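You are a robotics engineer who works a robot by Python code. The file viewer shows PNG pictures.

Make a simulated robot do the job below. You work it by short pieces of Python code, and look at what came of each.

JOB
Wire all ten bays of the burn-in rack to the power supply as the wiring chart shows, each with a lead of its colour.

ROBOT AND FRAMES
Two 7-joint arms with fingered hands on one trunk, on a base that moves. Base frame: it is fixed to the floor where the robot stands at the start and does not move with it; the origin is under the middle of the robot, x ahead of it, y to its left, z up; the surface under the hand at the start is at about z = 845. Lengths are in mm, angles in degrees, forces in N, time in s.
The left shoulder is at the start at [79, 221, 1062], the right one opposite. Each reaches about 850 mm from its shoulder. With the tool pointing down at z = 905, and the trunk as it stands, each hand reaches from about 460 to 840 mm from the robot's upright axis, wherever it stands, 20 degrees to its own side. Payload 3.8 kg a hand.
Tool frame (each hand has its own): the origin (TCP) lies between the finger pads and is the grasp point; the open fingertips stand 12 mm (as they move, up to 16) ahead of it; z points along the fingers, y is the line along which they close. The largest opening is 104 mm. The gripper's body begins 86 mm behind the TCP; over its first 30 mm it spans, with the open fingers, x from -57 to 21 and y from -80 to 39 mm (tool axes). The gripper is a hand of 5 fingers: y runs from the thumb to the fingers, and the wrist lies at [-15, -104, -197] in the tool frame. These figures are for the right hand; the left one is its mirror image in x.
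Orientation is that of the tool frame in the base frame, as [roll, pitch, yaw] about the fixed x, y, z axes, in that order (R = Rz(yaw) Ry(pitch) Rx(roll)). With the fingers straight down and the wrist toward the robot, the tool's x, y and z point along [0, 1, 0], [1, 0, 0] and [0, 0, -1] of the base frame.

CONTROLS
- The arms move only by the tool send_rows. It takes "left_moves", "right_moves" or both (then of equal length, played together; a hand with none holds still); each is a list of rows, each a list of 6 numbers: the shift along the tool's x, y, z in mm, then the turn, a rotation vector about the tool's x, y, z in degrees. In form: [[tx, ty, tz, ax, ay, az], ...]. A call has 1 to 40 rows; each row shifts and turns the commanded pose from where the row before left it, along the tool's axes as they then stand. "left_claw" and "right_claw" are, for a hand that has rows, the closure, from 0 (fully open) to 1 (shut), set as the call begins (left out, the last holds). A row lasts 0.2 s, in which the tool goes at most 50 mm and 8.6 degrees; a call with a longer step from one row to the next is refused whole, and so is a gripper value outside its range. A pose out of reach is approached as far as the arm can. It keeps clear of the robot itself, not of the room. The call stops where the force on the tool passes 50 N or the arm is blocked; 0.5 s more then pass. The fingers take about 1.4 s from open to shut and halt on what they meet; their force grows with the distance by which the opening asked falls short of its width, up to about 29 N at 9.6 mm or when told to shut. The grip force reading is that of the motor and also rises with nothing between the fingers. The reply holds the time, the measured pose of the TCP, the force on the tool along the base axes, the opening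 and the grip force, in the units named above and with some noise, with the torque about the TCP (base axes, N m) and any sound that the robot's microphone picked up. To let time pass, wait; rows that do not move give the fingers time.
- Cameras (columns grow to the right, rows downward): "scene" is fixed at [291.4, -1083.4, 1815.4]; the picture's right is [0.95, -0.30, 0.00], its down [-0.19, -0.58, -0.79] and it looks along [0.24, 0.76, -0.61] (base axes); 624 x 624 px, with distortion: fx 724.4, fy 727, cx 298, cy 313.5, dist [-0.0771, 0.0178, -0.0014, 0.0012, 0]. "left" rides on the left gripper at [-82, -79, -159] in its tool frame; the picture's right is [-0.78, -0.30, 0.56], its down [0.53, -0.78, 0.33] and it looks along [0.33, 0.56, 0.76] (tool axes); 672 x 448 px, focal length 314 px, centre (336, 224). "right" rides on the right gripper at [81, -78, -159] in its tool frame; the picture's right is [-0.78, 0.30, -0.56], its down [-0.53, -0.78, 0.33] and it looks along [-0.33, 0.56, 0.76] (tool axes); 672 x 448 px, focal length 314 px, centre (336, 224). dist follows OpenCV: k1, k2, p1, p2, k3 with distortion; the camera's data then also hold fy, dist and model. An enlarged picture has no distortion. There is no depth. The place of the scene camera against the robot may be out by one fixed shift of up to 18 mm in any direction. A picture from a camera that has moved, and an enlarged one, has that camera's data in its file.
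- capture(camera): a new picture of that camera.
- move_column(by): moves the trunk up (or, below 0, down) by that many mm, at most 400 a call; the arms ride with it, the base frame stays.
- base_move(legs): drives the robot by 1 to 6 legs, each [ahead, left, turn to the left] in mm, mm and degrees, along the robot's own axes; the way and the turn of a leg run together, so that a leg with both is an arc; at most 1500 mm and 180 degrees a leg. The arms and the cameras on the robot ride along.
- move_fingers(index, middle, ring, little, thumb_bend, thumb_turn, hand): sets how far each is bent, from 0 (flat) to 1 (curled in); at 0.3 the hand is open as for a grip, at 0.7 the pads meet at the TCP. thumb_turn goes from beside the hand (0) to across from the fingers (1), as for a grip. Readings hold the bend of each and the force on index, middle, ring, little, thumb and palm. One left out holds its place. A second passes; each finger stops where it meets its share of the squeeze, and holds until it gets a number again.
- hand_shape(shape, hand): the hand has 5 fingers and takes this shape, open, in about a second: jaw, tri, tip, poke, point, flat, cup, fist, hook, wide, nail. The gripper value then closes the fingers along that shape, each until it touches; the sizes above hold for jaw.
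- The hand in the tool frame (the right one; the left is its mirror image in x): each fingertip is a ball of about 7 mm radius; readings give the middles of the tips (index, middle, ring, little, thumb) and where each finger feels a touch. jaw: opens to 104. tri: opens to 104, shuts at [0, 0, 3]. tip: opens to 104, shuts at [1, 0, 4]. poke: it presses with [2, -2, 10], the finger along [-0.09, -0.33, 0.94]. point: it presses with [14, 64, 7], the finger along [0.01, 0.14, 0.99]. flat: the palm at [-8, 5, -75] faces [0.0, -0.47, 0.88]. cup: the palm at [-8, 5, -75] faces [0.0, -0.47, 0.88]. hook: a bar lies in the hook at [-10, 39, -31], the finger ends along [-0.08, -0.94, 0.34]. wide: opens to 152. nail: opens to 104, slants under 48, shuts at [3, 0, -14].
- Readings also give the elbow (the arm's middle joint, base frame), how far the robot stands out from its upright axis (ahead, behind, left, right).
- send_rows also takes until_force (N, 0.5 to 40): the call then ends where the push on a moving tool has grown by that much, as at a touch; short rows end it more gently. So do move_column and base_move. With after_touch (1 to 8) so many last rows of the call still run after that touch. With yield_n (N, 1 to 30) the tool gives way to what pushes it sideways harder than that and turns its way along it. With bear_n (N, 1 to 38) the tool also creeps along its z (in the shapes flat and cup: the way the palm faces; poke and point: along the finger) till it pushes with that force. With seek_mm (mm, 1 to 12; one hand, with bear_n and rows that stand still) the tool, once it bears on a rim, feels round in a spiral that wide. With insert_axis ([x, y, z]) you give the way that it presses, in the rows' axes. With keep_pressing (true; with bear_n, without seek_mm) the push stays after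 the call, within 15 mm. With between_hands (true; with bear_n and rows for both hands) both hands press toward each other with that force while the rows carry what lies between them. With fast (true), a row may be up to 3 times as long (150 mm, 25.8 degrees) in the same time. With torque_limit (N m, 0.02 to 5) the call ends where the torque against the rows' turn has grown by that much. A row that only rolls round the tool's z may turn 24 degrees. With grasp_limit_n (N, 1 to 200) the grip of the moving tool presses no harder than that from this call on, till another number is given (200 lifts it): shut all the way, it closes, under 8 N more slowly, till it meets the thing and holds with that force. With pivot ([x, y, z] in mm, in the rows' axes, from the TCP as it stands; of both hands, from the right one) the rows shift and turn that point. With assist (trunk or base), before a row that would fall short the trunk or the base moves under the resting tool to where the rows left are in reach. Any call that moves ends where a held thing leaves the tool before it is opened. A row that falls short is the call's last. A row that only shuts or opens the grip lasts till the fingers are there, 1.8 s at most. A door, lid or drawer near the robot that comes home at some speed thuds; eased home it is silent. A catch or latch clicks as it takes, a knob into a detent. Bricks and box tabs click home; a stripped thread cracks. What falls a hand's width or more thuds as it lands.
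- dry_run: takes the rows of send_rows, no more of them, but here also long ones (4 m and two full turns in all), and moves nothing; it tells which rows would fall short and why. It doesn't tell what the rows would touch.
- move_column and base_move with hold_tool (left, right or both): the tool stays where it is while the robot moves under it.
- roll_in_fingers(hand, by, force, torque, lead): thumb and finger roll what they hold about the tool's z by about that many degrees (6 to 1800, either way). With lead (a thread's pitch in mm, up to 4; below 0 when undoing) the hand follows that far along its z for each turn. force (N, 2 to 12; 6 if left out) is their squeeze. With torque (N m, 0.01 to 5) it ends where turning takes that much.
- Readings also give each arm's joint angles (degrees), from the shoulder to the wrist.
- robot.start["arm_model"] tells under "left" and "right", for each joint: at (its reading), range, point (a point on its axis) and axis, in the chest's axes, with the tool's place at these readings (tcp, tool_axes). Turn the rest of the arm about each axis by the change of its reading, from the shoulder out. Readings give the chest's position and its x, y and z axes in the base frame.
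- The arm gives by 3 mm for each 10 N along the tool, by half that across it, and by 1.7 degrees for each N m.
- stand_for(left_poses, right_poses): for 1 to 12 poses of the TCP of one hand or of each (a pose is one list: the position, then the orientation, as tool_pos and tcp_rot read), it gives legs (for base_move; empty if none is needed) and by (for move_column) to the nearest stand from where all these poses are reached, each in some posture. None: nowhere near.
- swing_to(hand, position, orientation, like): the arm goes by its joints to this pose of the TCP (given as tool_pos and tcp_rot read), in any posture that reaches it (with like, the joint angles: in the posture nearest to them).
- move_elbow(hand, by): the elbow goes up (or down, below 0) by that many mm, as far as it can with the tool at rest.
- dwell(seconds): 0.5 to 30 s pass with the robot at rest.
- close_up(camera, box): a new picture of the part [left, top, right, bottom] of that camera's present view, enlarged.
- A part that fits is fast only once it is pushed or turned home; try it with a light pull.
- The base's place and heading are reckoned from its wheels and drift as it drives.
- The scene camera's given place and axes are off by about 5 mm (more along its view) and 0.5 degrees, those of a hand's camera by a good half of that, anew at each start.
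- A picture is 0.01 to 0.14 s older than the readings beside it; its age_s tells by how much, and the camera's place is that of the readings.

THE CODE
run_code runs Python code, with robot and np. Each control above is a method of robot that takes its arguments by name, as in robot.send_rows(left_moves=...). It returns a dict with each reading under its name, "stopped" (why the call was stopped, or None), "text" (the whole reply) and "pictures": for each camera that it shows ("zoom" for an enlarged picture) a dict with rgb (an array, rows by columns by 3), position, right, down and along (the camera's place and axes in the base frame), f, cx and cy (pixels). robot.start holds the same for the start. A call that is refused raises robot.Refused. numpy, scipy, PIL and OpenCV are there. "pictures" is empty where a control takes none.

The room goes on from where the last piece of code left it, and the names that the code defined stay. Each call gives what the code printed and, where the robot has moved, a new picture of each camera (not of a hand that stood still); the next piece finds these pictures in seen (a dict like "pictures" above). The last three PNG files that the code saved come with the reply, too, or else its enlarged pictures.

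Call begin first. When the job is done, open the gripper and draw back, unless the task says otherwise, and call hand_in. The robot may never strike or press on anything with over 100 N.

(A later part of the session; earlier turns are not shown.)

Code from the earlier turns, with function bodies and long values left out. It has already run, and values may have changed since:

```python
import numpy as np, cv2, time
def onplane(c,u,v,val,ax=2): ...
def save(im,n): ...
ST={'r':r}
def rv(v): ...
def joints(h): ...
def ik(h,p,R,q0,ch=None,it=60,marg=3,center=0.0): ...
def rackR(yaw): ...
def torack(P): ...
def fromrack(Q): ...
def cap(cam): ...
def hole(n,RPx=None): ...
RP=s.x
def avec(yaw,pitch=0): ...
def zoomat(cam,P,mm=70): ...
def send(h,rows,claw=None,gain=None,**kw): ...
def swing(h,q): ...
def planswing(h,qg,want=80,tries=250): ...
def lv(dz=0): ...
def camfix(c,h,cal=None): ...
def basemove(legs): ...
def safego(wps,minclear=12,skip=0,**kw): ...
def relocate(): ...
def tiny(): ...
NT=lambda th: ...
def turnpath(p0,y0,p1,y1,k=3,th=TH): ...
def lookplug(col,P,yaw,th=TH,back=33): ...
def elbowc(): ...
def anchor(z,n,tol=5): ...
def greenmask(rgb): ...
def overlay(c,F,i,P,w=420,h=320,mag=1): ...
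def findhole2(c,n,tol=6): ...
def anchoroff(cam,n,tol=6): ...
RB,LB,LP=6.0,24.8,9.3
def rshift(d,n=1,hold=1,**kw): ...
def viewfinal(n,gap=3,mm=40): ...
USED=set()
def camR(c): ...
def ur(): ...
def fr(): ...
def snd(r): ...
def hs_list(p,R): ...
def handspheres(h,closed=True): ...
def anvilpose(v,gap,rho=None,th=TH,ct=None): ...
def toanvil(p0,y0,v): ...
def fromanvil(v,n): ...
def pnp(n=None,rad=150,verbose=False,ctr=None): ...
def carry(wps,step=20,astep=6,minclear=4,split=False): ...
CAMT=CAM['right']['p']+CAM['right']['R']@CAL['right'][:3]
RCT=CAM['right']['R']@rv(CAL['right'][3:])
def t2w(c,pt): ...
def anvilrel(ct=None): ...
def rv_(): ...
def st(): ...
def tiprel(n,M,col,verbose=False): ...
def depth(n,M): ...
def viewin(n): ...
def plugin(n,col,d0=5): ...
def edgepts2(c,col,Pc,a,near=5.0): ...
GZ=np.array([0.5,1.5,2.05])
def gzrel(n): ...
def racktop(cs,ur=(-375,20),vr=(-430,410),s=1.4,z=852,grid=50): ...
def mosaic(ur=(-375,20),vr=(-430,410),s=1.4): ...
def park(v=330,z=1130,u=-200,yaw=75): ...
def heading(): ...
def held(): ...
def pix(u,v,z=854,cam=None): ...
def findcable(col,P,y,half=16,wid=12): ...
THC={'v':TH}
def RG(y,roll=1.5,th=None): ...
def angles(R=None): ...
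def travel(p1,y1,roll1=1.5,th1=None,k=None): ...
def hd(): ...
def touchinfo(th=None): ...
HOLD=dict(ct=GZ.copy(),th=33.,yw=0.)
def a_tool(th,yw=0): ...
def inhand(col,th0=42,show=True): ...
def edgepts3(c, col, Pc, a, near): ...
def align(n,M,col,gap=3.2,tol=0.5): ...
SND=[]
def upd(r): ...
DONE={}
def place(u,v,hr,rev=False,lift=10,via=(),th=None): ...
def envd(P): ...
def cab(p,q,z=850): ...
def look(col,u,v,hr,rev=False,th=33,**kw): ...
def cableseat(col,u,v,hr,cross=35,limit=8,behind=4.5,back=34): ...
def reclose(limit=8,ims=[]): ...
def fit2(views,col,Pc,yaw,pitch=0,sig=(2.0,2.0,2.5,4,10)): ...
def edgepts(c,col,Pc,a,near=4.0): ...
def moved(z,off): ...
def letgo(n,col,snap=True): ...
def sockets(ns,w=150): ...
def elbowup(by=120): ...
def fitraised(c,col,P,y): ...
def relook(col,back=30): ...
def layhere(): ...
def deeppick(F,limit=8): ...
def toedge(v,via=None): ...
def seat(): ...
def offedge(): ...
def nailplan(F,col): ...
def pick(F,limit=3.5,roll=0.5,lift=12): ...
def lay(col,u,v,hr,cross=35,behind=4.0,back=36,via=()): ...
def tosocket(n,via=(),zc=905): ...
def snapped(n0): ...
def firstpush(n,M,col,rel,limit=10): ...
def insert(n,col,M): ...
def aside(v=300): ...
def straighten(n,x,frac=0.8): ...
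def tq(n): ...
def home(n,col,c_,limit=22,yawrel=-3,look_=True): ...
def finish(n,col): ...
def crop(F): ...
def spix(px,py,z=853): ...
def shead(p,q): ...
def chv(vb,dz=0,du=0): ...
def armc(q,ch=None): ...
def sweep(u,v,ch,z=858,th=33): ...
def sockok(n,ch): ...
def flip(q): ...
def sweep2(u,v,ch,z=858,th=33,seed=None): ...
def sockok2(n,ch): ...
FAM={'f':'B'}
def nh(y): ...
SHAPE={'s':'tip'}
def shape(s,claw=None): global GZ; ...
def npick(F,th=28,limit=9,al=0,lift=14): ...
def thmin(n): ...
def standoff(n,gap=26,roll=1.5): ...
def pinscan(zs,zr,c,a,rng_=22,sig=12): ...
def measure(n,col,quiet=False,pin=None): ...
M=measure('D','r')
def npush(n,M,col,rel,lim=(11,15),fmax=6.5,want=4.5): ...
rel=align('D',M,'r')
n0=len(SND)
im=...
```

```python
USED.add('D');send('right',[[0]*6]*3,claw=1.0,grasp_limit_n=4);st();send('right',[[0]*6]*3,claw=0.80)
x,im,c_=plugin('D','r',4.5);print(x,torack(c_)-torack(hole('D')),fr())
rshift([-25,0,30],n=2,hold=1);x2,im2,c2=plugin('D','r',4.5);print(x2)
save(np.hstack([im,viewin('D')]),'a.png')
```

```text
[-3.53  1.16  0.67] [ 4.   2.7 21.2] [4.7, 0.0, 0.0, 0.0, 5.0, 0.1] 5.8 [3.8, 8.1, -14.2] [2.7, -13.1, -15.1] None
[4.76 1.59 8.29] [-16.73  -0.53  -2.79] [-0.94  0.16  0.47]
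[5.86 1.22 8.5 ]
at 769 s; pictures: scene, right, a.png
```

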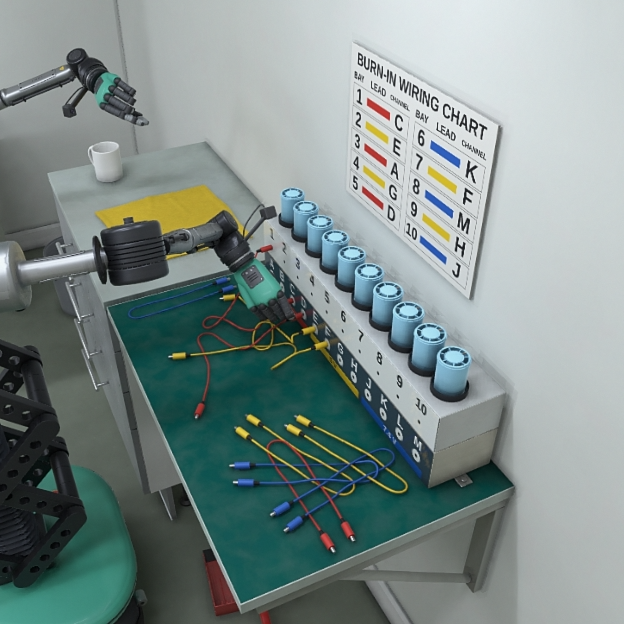

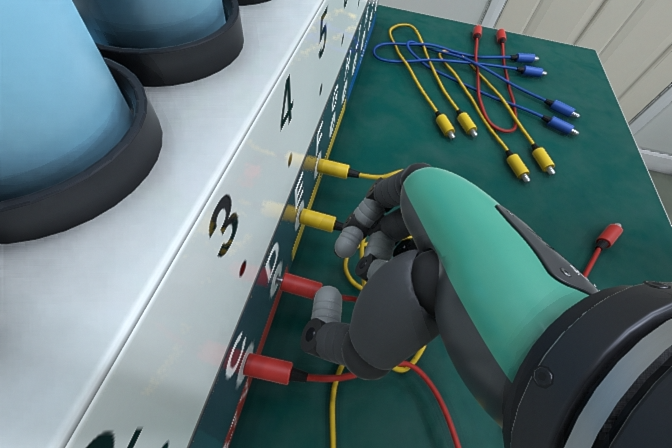

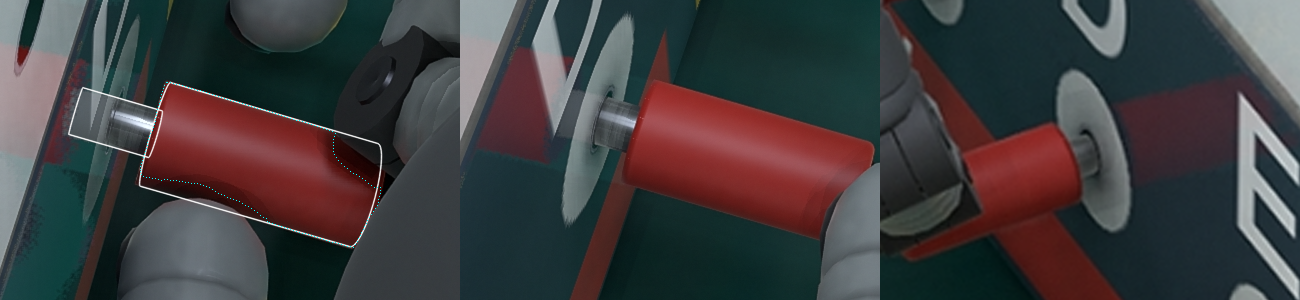

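```python
def rehome(n,col,th=40,look_=False):
    rshift([-15,0,12],n=1,hold=0);shape('tip',0.82);THC['v']=th;Rg=RG(RP[2]-3,1.5,th);H=hole(n);Rr=rackR(RP[2])
    carry([(H+Rr@np.array([-30,0,22])-Rg@GZ,Rg),(H+Rr@np.array([-21,0,4])-Rg@GZ,Rg)],minclear=0);send('right',[[0]*6])
    x,im,c_=plugin(n,col,4.8);cr=torack(c_)-torack(hole(n));print('half in',x,cr)
    if x[0]<(1.2 if n.isdigit() else 2.5) or np.hypot(cr[1],cr[2])>4.5: save(im,'a.png');raise RuntimeError('plug not in')
    home(n,col,c_,look_=look_)
rehome('D','r',look_=True);print(DONE);aside(300);save(np.vstack([mosaic((-375,0),(-130,400),1.4),np.zeros((1,742,3),np.uint8)]) if 0 else mosaic((-375,0),(-130,400),1.4),'a.png');save(sockets(['D']),'b.png')
```

```text
half in [ 4.62 -1.25  1.33] [-17.07   0.42  -0.45]
SOUND ['heard: snap']
regrip [-0.7  1.4 21.9] T0 [ 24.  33. -34.] snap True
    ([-5.7, -0.6, 1.8], [70.0, 5.0], 2.5)
    ([-8.9, -0.9, 0.1], [-2.0, 7.0], 3.0)
    ([-11.4, -0.8, 0.5], [-5.0, -28.0], 1.5)
    ([-8.6, -0.4, 1.1], [25.0, 62.0], 1.5)
pull 2.9 then [ 9.46 -0.01  2.58]
{'E': ('y', True, np.float64(9.2)), '1': ('r', True, np.float64(7.4)), 'F': ('y', True, np.float64(9.4)), 'D': ('r', True, np.float64(9.5))}
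at 790 s; pictures: scene, right, a.png, b.png
```

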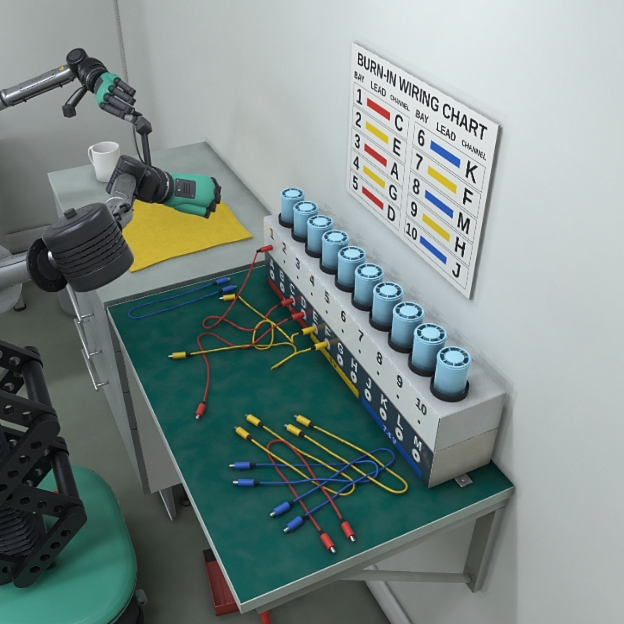

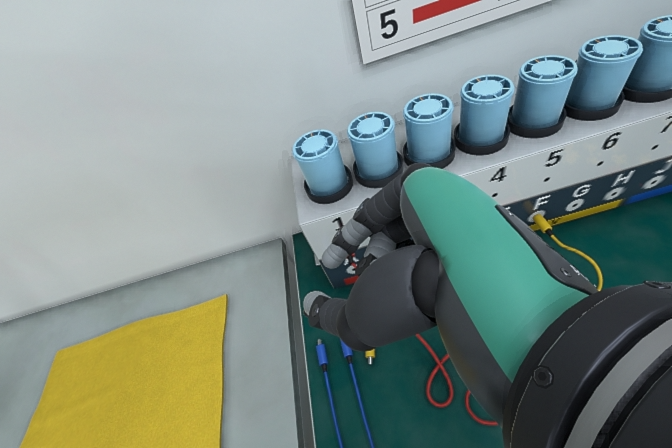

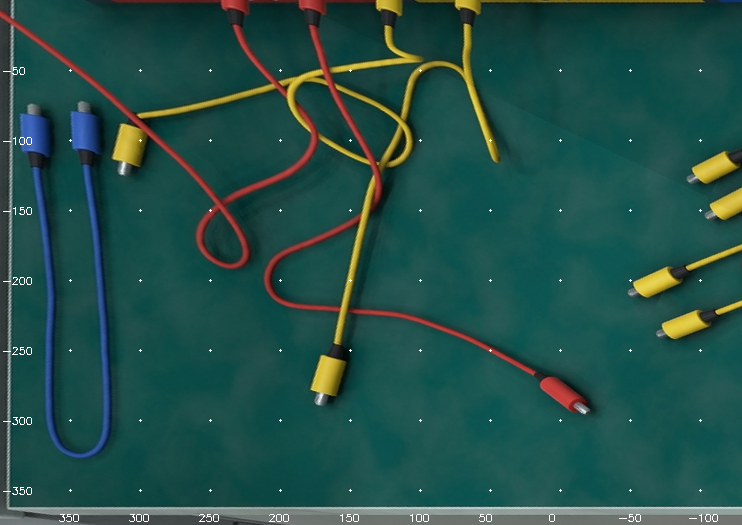

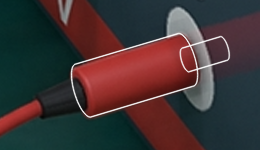

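```python
save(mosaic((-300,0),(-400,-90),3.2),'a.png')
```

```text
at 790 s; pictures: a.png
```

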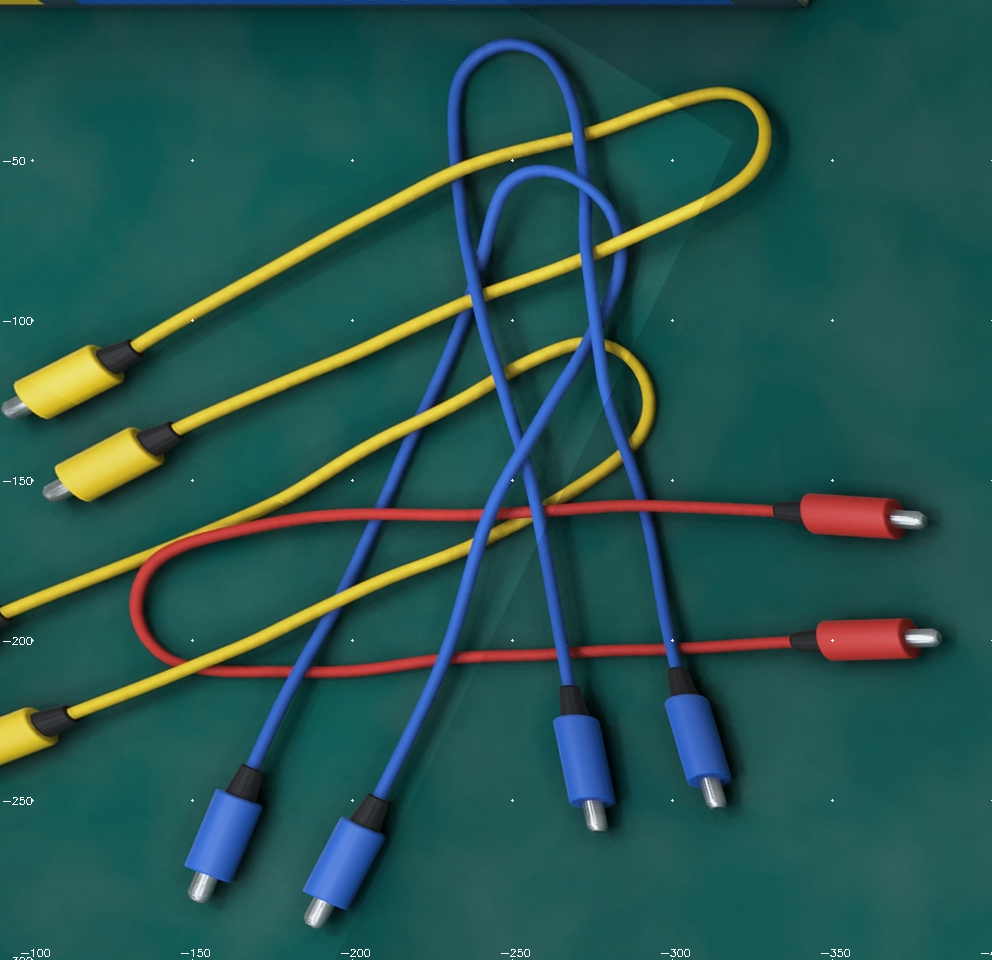

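```python
def family(f):
    if FAM['f']==f:return
    vb=torack(np.r_[ST['r']['robot x, y, heading'][:2],0])[1];pg=fromrack([-230,vb-340,1080])
    carry(travel(pg,RP[2]+(-10 if FAM['f']=='B' else 60),1.0,33),step=40,astep=8)
    if f=='B': qg,e=ik('right',pg,RG(RP[2]-20,1.0,33),[104,42,-121,100,-106,100,10],it=80,marg=3,center=0.15)
    else: qg,e=ik('right',pg,RG(RP[2]+70,1.0,33),[70,75,-60,120,70,-55,80],it=80,marg=3,center=0.15)
    W,s=planswing('right',qg,want=90,tries=400);print('swing',round(s),np.round(W).tolist())
    if s<70 or e>2:raise RuntimeError('no swing')
    for q in W:
        swing('right',q)
        if np.abs(joints('right')-q).max()>25: raise RuntimeError('posture differs')
    FAM['f']=f
def slide(vb):
    v0=torack(np.r_[ST['r']['robot x, y, heading'][:2],0])[1]
    carry(travel(fromrack([-190,v0-280,1030]),90 if FAM['f']=='A' else 20,1.0,33),step=40,astep=8)
    basemove([[0,float(vb-v0),0]]);print(relocate())
family('A');slide(200);tiny();print(joints('right'))
```

```text
swing 101 [[124.0, 69.0, -129.0, 112.0, -65.0, 37.0, 8.0], [95.0, 98.0, -83.0, 133.0, 52.0, -1.0, 12.0], [70.0, 105.0, -59.0, 125.0, 94.0, -45.0, 55.0]]
base None [-10.4, 38.4, 6.9] [-680.47  204.24    0.  ]
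locate ['2', '3', 'A', 'B', '4', '5', '6', '9', 'L', 'M'] [-1.73  0.64  0.08 -0.79] rms 0.18
[-0.89 -0.16 -0.05 -0.79]
[ 67.5  72.4 -61.9 117.9  69.2 -48.8  66.3]
at 804 s; pictures: scene, right, left
```

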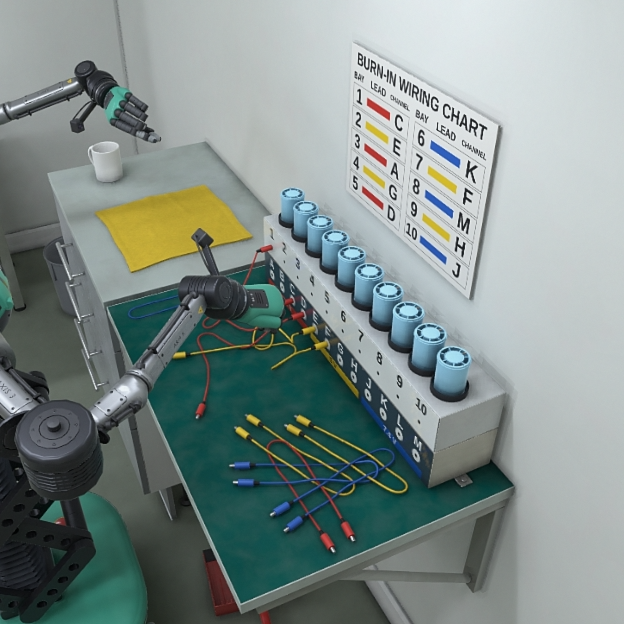

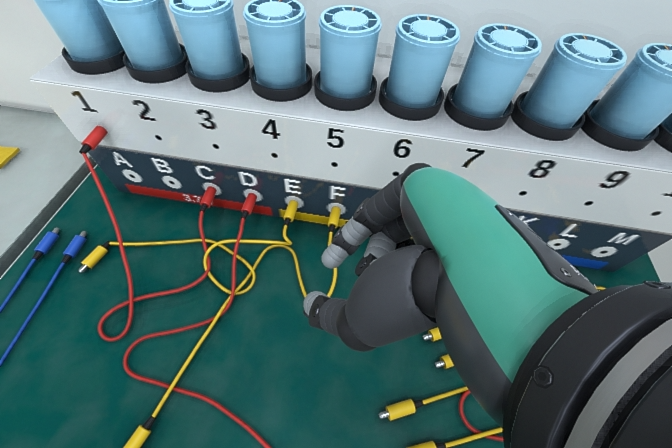

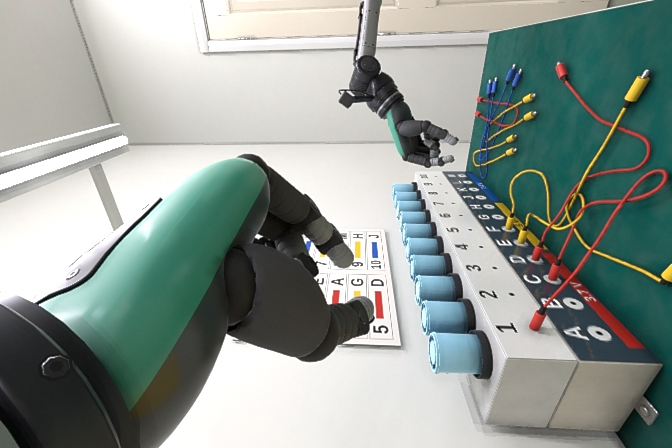

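```python
F=look('y',-202,-70,112);ims=[crop(F)];pick(F);ok=place(-183,20,90);print(ok)
F=look('y',-232,-90,112);ims.append(crop(F));save(np.hstack(ims),'a.png')
```

```text
look [-202.42  -70.47  853.  ] hand heading 114.7 inl 0.93
nails: along 0 open 20 shift 0 clear 8.5 between 0 raised 0.0
down z 857.6 [0.8, 0.0, 0.0, 0.0, 2.5, 0.0]
[ 0.54  0.23 -0.7 ] [ 2.   2.4 21.4] [2.7, 0.0, 0.1, 0.0, 2.8, 0.1] 7.0 [1.4, 11.0, 3.6] [1.3, -10.4, 2.5] None
True
Traceback (most recent call last):
  File "code140", line 2, in <module>
    F=look('y',-232,-90,112);ims.append(crop(F));save(np.hstack(ims),'a.png')
  File "code86", line 25, in look
    F=_look(col,u,v,hr,rev=rev,th=th,**kw);z=F['c'];F['p0']=np.array([F['x'][0],F['x'][1],853.]);nailplan(F,col);COL['c']=col;return F
  File "code74", line 22, in look
    if F is None: save(z['rgb'],'a.png');raise RuntimeError('plug not found')
                                         ^^^^^^^^^^^^^^^^^^^^^^^^^^^^^^^^^^^^
RuntimeError: plug not found
at 822 s; pictures: scene, right, a.png
```

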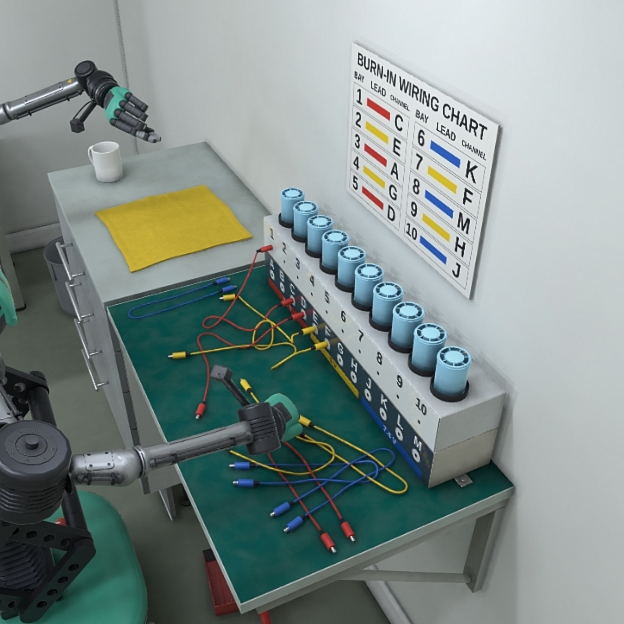

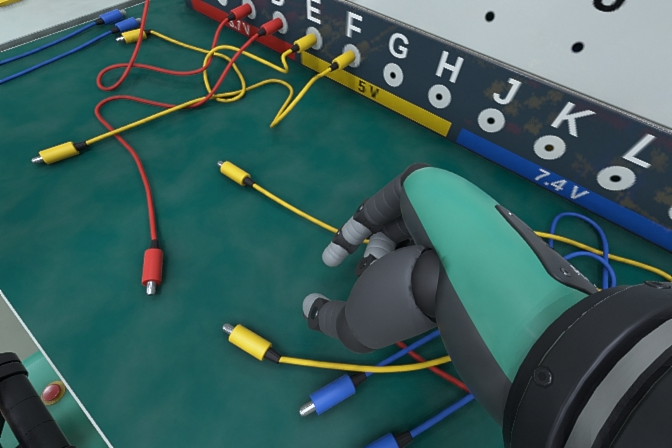

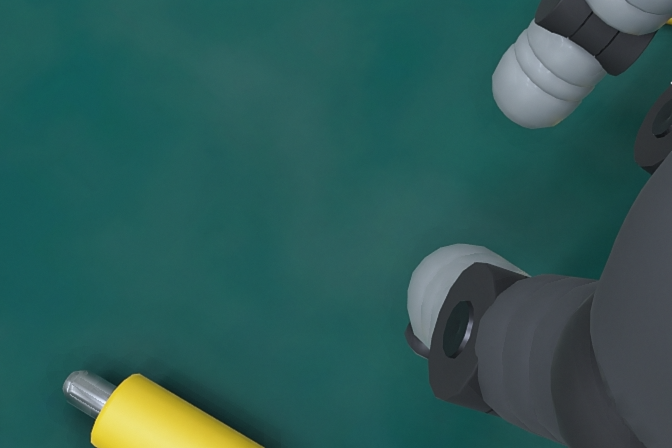

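```python
def rhead(p,q,z=853):
    c=camfix(cap('right'),'right');a=torack(onplane(c,*p,z));b=torack(onplane(c,*q,z));return np.round((a+b)[:2]/2),round(np.degrees(np.arctan2(b[1]-a[1],b[0]-a[0])))
P_,h_=rhead((267,352),(232,332));print(P_,h_,rhead((350,385),(315,402)),rhead((247,179),(224,166)))
F=look('y',P_[0],P_[1],h_);ims=[crop(F)]
shape('nail');npick(F);im=inhand('y',28);save(np.hstack(ims+[im]),'a.png')
```

```text
[-274.  -97.] 102 (array([-263., -159.]), 152) (array([-180.,   24.]), 96)
look [-278.82 -100.71  853.  ] hand heading 100.7 inl 0.9
nails: along 0 open 20 shift 0 clear 20 between 0 raised 0.0
down 852.9 [1.3, 0.0, 0.0, 0.1, 0.7, 0.0] [ 1.03 -0.11  2.55] [[-3.0, 22.8, -8.1], None, None, None, [-2.0, -21.0, -8.5]]
[ 0.13 -0.03 -0.27] [ 2.1  1.4 21.7] [4.0, 0.0, 0.1, 0.0, 4.1, 0.1] 5.1 [4.2, 8.7, -13.6] [2.0, -13.0, -15.0] None
in hand [  1.62  -0.38 -14.13  19.87   6.7 ] 468
at 837 s; pictures: scene, right, a.png
```

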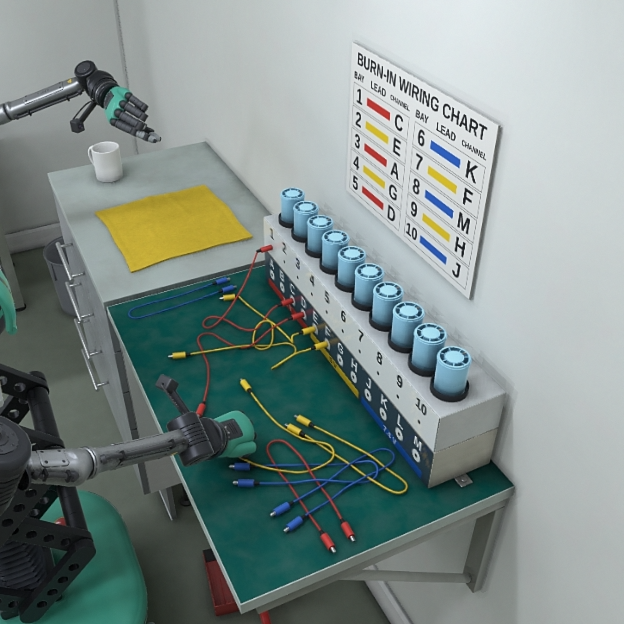

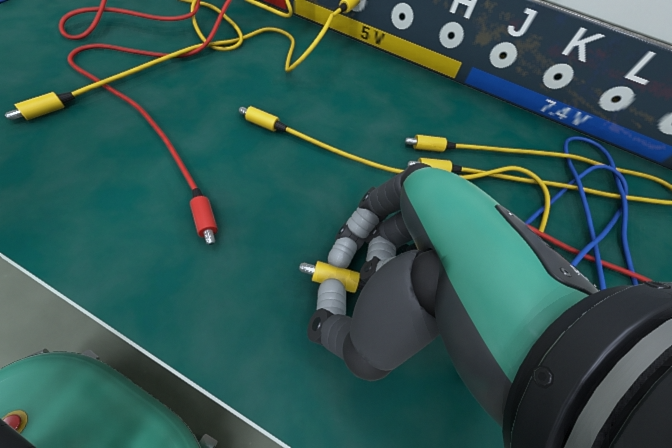

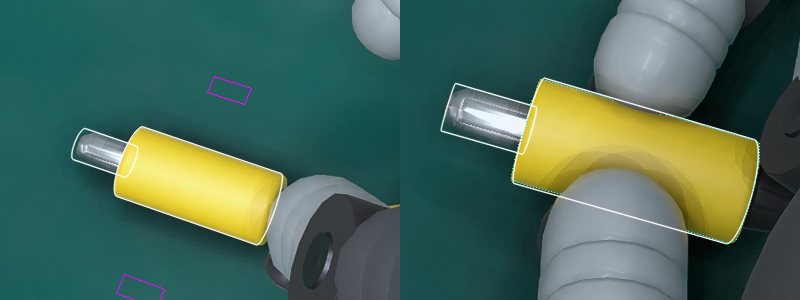

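```python
def thmin(n): return (18 if n.isdigit() else 30) if SHAPE['s']=='nail' else 33
HOLD.update(th=30,yw=4)
tosocket('G',via=[(-225,-45,890),(-150,-27,895)]);M=measure('G','y');save(M['im'],'a.png');print(joints('right'),angles())
```

```text
[-0.86 -0.37 -0.11] [ 1.6  2.5 21.3] [3.8, 0.1, 0.0, 0.0, 3.7, 0.0] 4.8 [3.3, 8.1, -13.1] [2.5, -13.2, -14.6] None
G tip rel [-21.03   0.39  -0.93] yaw -0.5 pitch 4.0 n [28.  12.5] pin (np.float64(0.96), np.float64(-1.0), 0, False) pnp ['5', '6', '7', 'G', 'H', 'J'] scene True hold [  1.22   0.34 -11.85] 25.7 3.8
[ 58.3  22.7 -58.2  74.4   8.2 -99.9 139.3] (np.float64(3.4625986334289394), np.float64(29.912079389986868), np.float64(1.4149458552879322))
at 843 s; pictures: scene, right, a.png
```

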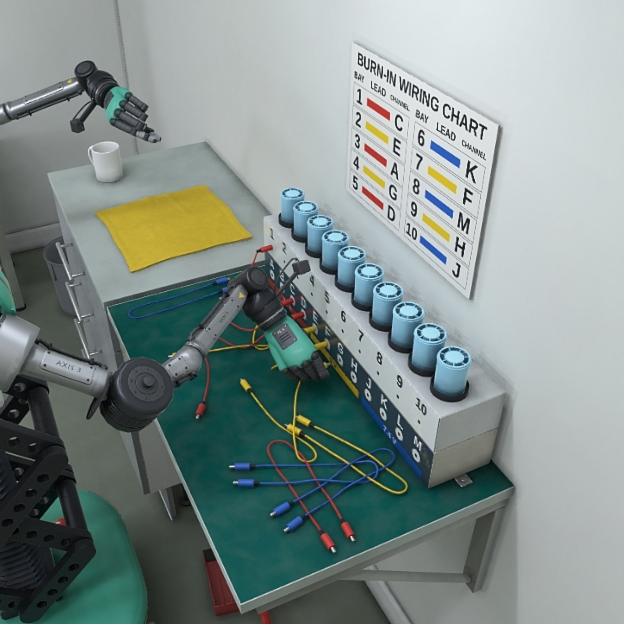

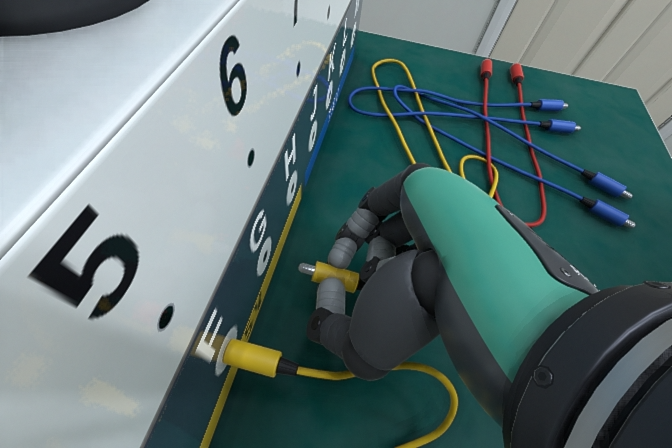

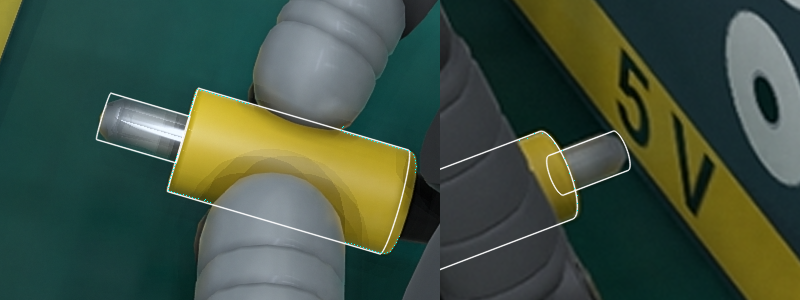

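```python
def npush(n,M,col,rel,lim=(7,8),fmax=6.3,want=4.4):
    send('right',[[0]*6],claw=1.0,grasp_limit_n=lim[0]);n0=len(SND);bay=n.isdigit()
    r=rshift([-rel[0]+3.5,-0.5*rel[1],-0.5*rel[2]],n=5,hold=2,until_force=4.0);log=[]
    for i in range(7):
        x,im,c_=plugin(n,col,4);T=tq(n);log.append((np.round(fr(),1).tolist(),np.round(x,1).tolist(),T.tolist()[1:],np.array(touchinfo()).tolist()))
        if not held() or fr()[0]<-fmax or snapped(n0) or (x[0]>want-1.3*bay and fr()[0]<-4.5):break
        if i>0 and x[0]<1.0-1.3*bay and fr()[0]<-3:break
        f=fr();r=rshift([1.6,np.clip(0.3*f[1],-1,1),np.clip(0.3*f[2],-1,1)+0.3],n=1,hold=2,grasp_limit_n=lim[1])
    for l in log:print('  ',l)
    return x,im,c_
def nrelease(n,col):
    USED.add(n);send('right',[[0]*6]*2,claw=1.0,grasp_limit_n=4);send('right',[[0]*6]*3,claw=0.80)
    x,im,c_=plugin(n,col,4.5);cr=torack(c_)-torack(hole(n));print('released',x,cr)
    if x[0]<(1.2 if n.isdigit() else 2.5) or np.hypot(cr[1],cr[2])>5: save(np.hstack([im,viewin(n)]),'a.png');raise RuntimeError('plug not in')
    rshift([-4,0,14],n=1,hold=0);rshift([-21,0,16],n=1,hold=0)
def ninsert(n,col,M):
    rel=align(n,M,col);x,im,c_=npush(n,M,col,rel)
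    if x[0]<(2.0 if n.isdigit() else 3.4) or fr()[0]>-3.5: save(np.hstack([im,viewin(n)[:,420:]]),'a.png');raise RuntimeError('not started')
    nrelease(n,col);rehome(n,col)
ninsert('G','y',M);aside(200);save(np.vstack([mosaic((-375,0),(-410,130),1.4)[:,:756],np.pad(sockets(['G']),((0,0),(0,756-260),(0,0)))]),'a.png')
```

```text
align [[-5.9, -0.5, -0.6], [-2.6, 0.4, -1.0], [-3.0, 1.2, 0.1], [-3.1, 0.3, -0.3]]
   ([-2.3, -0.4, -0.1], [1.1, 4.9, 10.9], [29.0, 21.0], [4.2, 3.9, 20.6])
   ([-3.7, -0.4, -0.4], [1.7, 2.7, 10.6], [7.0, 20.0], [5.0, 4.9, 21.2])
   ([-4.3, 0.1, -0.0], [2.3, 4.1, 10.3], [-2.0, 34.0], [5.6, 2.8, 20.4])
   ([-5.9, -0.4, 0.5], [2.6, 5.1, 11.7], [19.0, -32.0], [4.5, 2.9, 20.4])
   ([-6.6, 0.1, -0.1], [2.9, 5.0, 10.7], [-1.0, 22.0], [5.0, 3.5, 20.0])
Traceback (most recent call last):
  File "code143", line 20, in <module>
    ninsert('G','y',M);aside(200);save(np.vstack([mosaic((-375,0),(-410,130),1.4)[:,:756],np.pad(sockets(['G']),((0,0),(0,756-260),(0,0)))]),'a.png')
    ~~~~~~~^^^^^^^^^^^
  File "code143", line 18, in ninsert
    if x[0]<(2.0 if n.isdigit() else 3.4) or fr()[0]>-3.5: save(np.hstack([im,viewin(n)[:,420:]]),'a.png');raise RuntimeError('not started')
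                                                                                                           ^^^^^^^^^^^^^^^^^^^^^^^^^^^^^^^^^
RuntimeError: not started
at 856 s; pictures: scene, right, a.png
```

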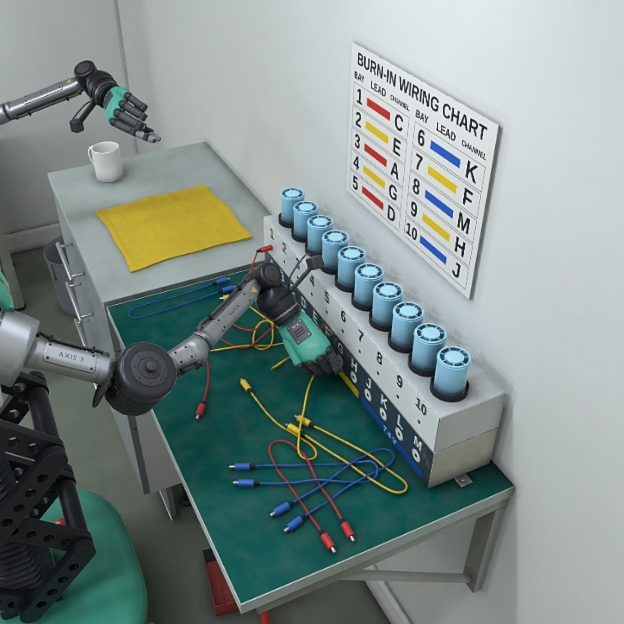

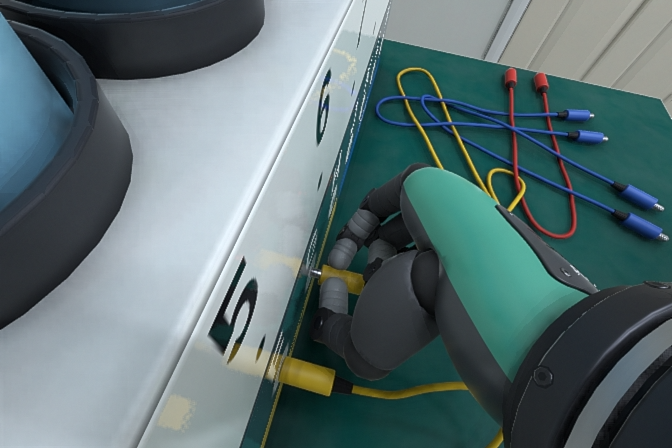

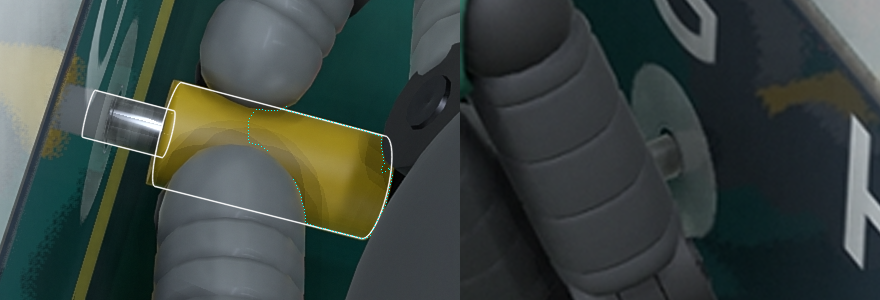

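```python
n0=len(SND)
for i in range(3):
    rshift([0.7,0.4,1.2],n=1,hold=2,grasp_limit_n=10);x,im,c_=plugin('G','y',4);print(x,tq('G'),gzrel('G'));st()
    if x[0]>4.2 or not held() or snapped(n0) or fr()[0]<-9:break
save(np.hstack([im,viewin('G')[:,420:]]),'a.png')
```

```text
[3.96 4.25 7.7 ] [  4. -13.   9.] [-12.75   1.12   4.64]
[-5.61  0.12 -0.36] [ 4.9  4.7 20.3] [10.0, 0.1, 0.0, 0.1, 9.5, 0.0] 4.4 [4.8, 8.0, -12.7] [2.1, -12.3, -14.1] None
[4.43 4.22 5.35] [  6.   3. -25.] [-12.25   1.41   5.98]
[-5.02 -0.22 -1.16] [ 4.7  5.9 19.7] [10.1, 0.1, 0.1, 0.0, 9.0, 0.1] 4.4 [4.8, 8.0, -12.7] [3.1, -11.7, -15.1] None
at 858 s; pictures: scene, a.png
```

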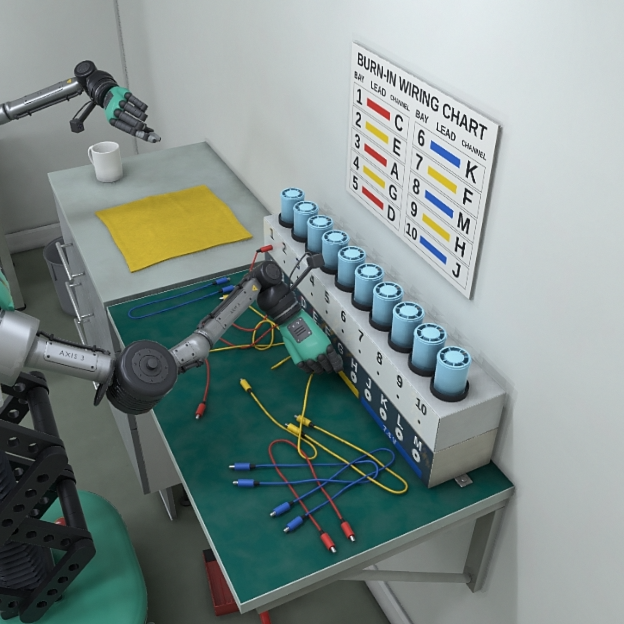

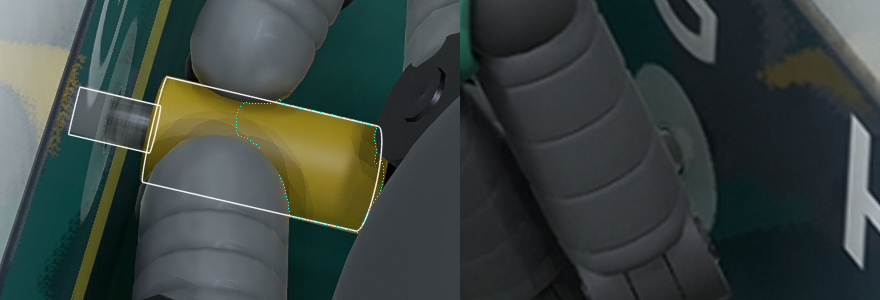

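```python
def npush(n,M,col,rel,lim=(6,8),fmax=8.0,want=4.3):
    send('right',[[0]*6],claw=1.0,grasp_limit_n=lim[0]);n0=len(SND);bay=n.isdigit()
    r=rshift([-rel[0]+3.5,-0.5*rel[1],-0.5*rel[2]+0.3],n=5,hold=2,until_force=4.0);log=[];up=0
    for i in range(8):
        x,im,c_=plugin(n,col,4);T=tq(n);log.append((np.round(fr(),1).tolist(),np.round(x,1).tolist(),T.tolist()[1:],np.array(touchinfo()).tolist()))
        if not held() or fr()[0]<-fmax or snapped(n0) or (x[0]>want-1.0*bay and fr()[0]<-4.5):break
        if i>1 and x[0]<1.0-1.3*bay and fr()[0]<-3:break
        f=fr();dz=float(np.clip((x[2]-3)*0.17,-1,1.3)) if up<6 and f[2]>-1.3 else 0;up+=dz
        r=rshift([1.6 if f[0]>-5 else 0.8,np.clip(0.3*f[1]+0.08*x[1],-1,1),dz],n=1,hold=2,grasp_limit_n=lim[1] if i<2 else lim[1]+2)
    for l in log:print('  ',l)
    return x,im,c_
def overview(ns,v=200,vr=(-410,130)):
    aside(v);m=mosaic((-375,0),vr,1.4);s=sockets(ns);save(np.vstack([m,np.pad(s,((0,0),(0,max(0,m.shape[1]-s.shape[1])),(0,0)))[:,:m.shape[1]]]),'a.png')
nrelease('G','y');rehome('G','y');overview(['G'])
```

```text
released [4.67 2.24 2.19] [-17.    -0.76  -0.74]
half in [4.44 1.72 0.34] [-17.25  -0.58  -0.11]
SOUND ['heard: snap']
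regrip [-0.5 -1.6 20.7] T0 [-27.  10.  42.] snap True
pull 3.8 then [9.4  1.47 2.82]
at 889 s; pictures: scene, right, a.png
```

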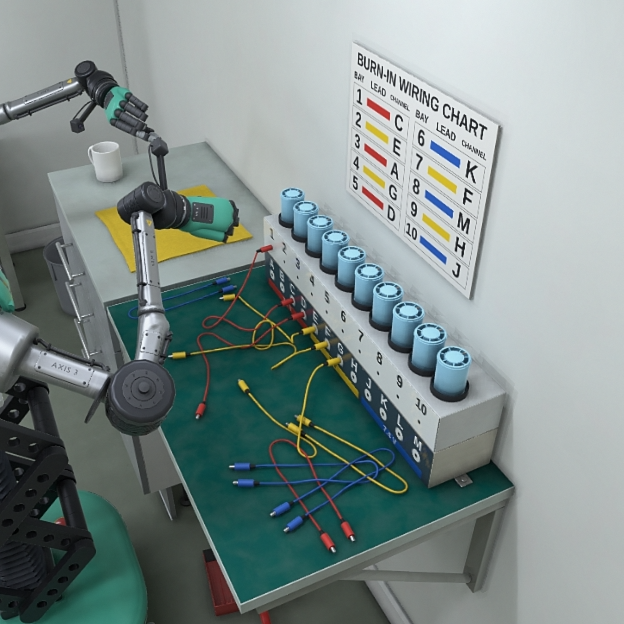

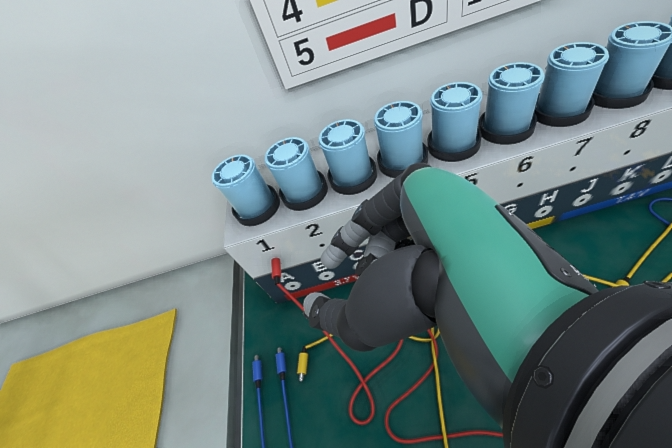

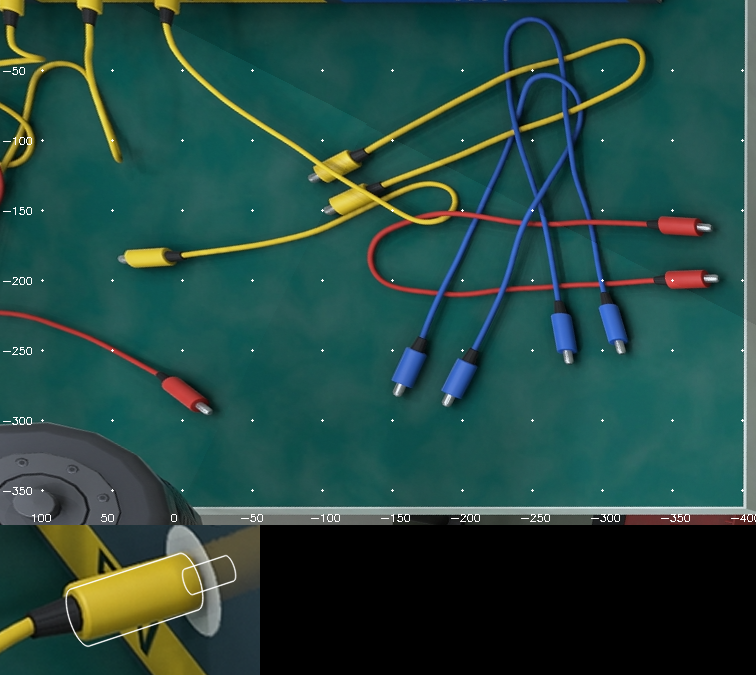

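```python
F=look('y',-183,23,90);ims=[crop(F)]
shape('nail');npick(F,th=30);im=inhand('y',30);HOLD.update(th=29,yw=4)
tosocket('4',via=[(-170,70,900),(-140,95,950)],zc=965);M=measure('4','y');save(np.hstack([im,M['im']]),'a.png');print(joints('right'),angles())
```

```text
look [-185.19   20.79  853.  ] hand heading 93.9 inl 0.96
nails: along 0 open 20 shift 0 clear 20 between 0 raised 0.0
down 850.1 [3.3, 0.0, 0.0, 0.0, 2.1, 0.0] [ 0.28 -0.06  5.19] [[-2.9, 20.9, -7.9], None, None, None, [-2.2, -20.5, -6.5]]
[-0.07  0.24 -0.13] [ 0.6  1.4 22.5] [3.6, 0.0, 0.0, 0.1, 3.6, 0.1] 6.8 [3.5, 9.3, -13.7] [3.5, -13.2, -15.0] None
in hand [  0.98   0.02 -15.56  37.93  -0.9 ] 432
[ 0.11  0.3  -0.81] [ 1.3  1.8 22.5] [3.8, 0.0, 0.1, 0.0, 3.4, 0.1] 6.3 [3.5, 9.3, -13.7] [3.5, -13.2, -15.0] None
4 tip rel [-21.49   0.31   1.62] yaw 1.0 pitch 8.7 n [28.  10.6] pin (np.float64(0.42), np.float64(-1.5), -0.6, False) pnp ['3', '4', '5', '6'] scene True hold [  1.11   0.49 -13.07] 20.4 5.1
[  76.2    9.   -73.    66.1   24.  -109.1  147.7] (np.float64(3.5619388160181984), np.float64(29.003211176103292), np.float64(1.4960424116521824))
at 909 s; pictures: scene, right, a.png
```

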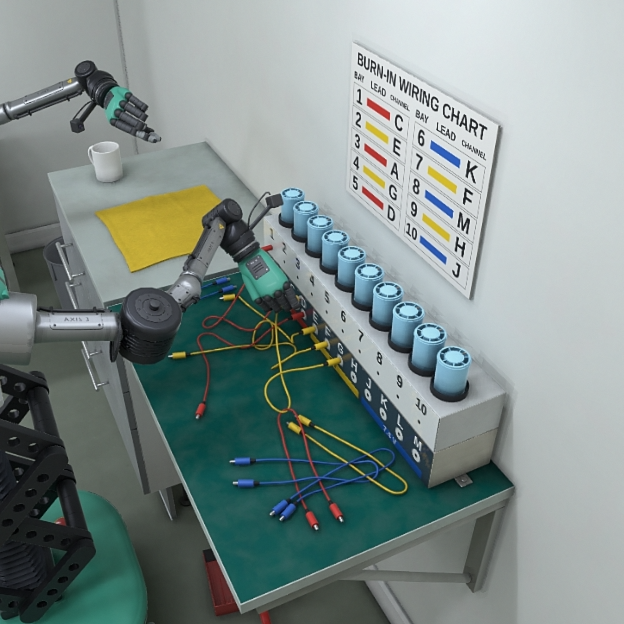

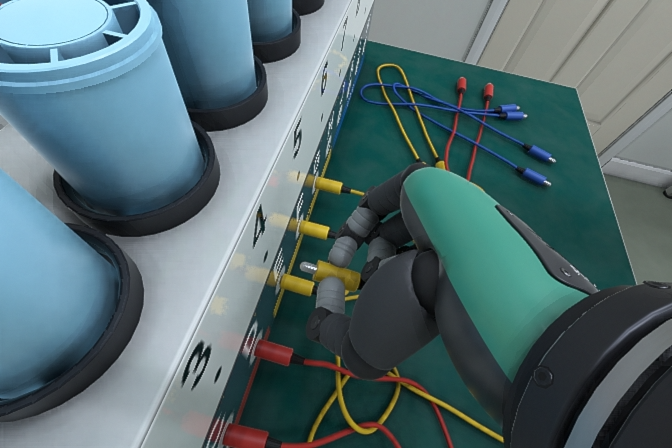

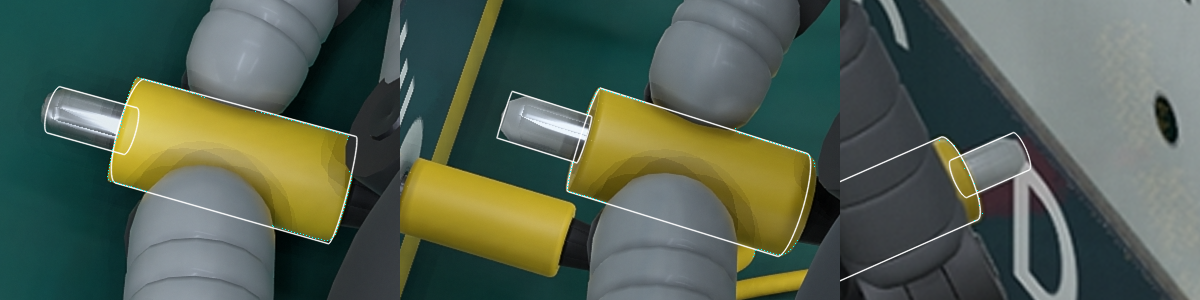

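```python
ninsert('4','y',M);overview(['4'],200,(-410,200))
```

```text
align [[-5.8, -0.3, 0.5], [-3.4, 0.5, -0.2], [-3.4, 0.4, -0.4]]
   ([-1.2, -1.1, -0.8], [0.4, 1.7, 18.7], [-20.0, -5.0], [5.7, 3.6, 22.5])
   ([-1.3, -0.6, -0.9], [2.6, -5.5, 5.7], [3.0, 56.0], [5.6, 4.1, 22.5])
   ([-2.2, -0.1, -1.1], [2.8, 0.4, 14.8], [-12.0, 37.0], [5.1, 5.3, 21.7])
   ([-4.4, 1.2, -1.5], [3.9, -3.3, 4.7], [7.0, 46.0], [5.6, 5.2, 21.1])
   ([-5.8, 0.3, -1.8], [5.1, -1.0, 8.0], [-9.0, 36.0], [5.5, 4.8, 21.1])
released [4.95 0.22 2.21] [-16.73  -0.07  -0.74]
half in [ 1.47 -1.07  0.15] [-20.22   0.39  -0.06]
regrip None T0 [ 2. 16. -1.] snap False
    ([-0.1, -0.0, 0.0], [23.0, -10.0], 9.5)
Traceback (most recent call last):
  File "code147", line 1, in <module>
    ninsert('4','y',M);overview(['4'],200,(-410,200))
    ~~~~~~~^^^^^^^^^^^
  File "code143", line 19, in ninsert
    nrelease(n,col);rehome(n,col)
                    ~~~~~~^^^^^^^
  File "code137", line 6, in rehome
    home(n,col,c_,look_=look_)
    ~~~~^^^^^^^^^^^^^^^^^^^^^^
  File "code108", line 20, in home
    if not snapped(n0): save(viewin(n),'a.png');raise RuntimeError('no snap')
                                                ^^^^^^^^^^^^^^^^^^^^^^^^^^^^^
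RuntimeError: no snap
at 933 s; pictures: scene, right, a.png
```

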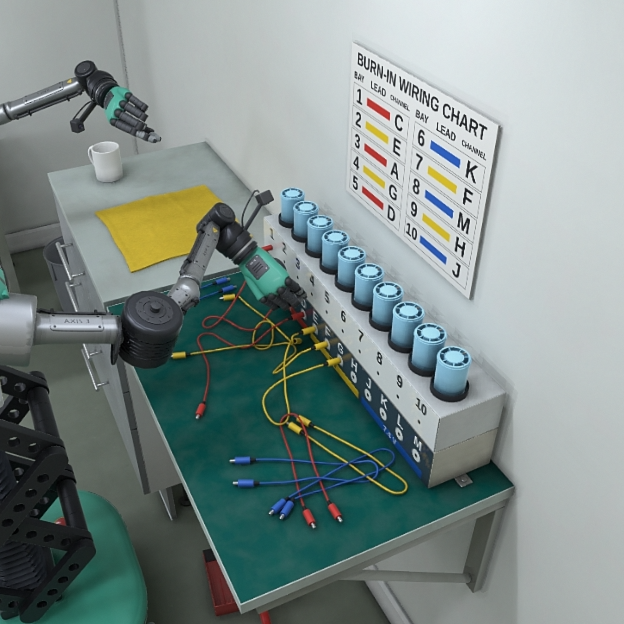

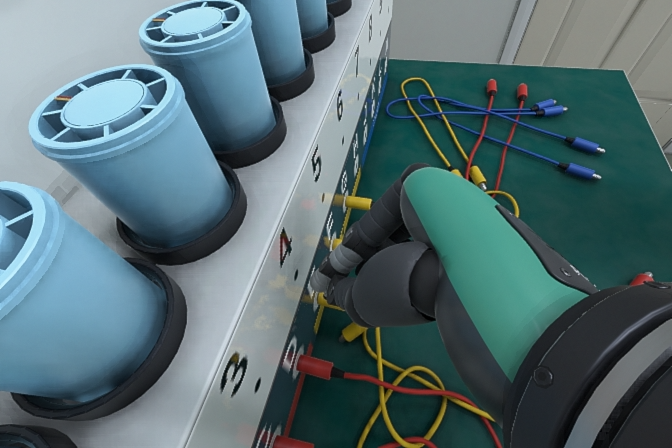

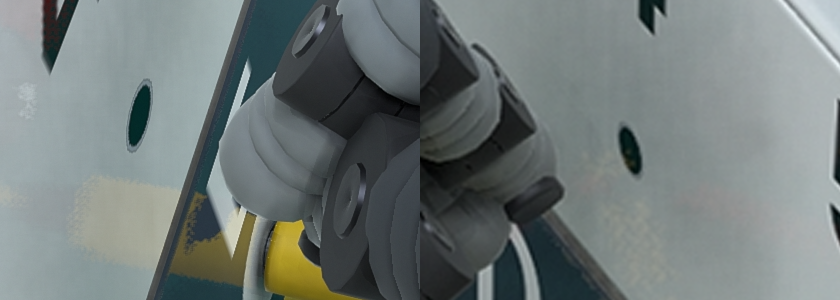

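```python
USED.discard('4');send('right',[[0]*6]*2,claw=0.82,grasp_limit_n=4);rshift([-50,0,40],n=2);print(SND[-4:])
aside(200);save(mosaic((-300,10),(-330,230),2.0),'a.png')
```

```text
[(551.8, ['heard: thud']), (633.9, ['heard: snap']), (781.6, ['heard: snap']), (880.8, ['heard: snap'])]
at 940 s; pictures: scene, right, a.png
```

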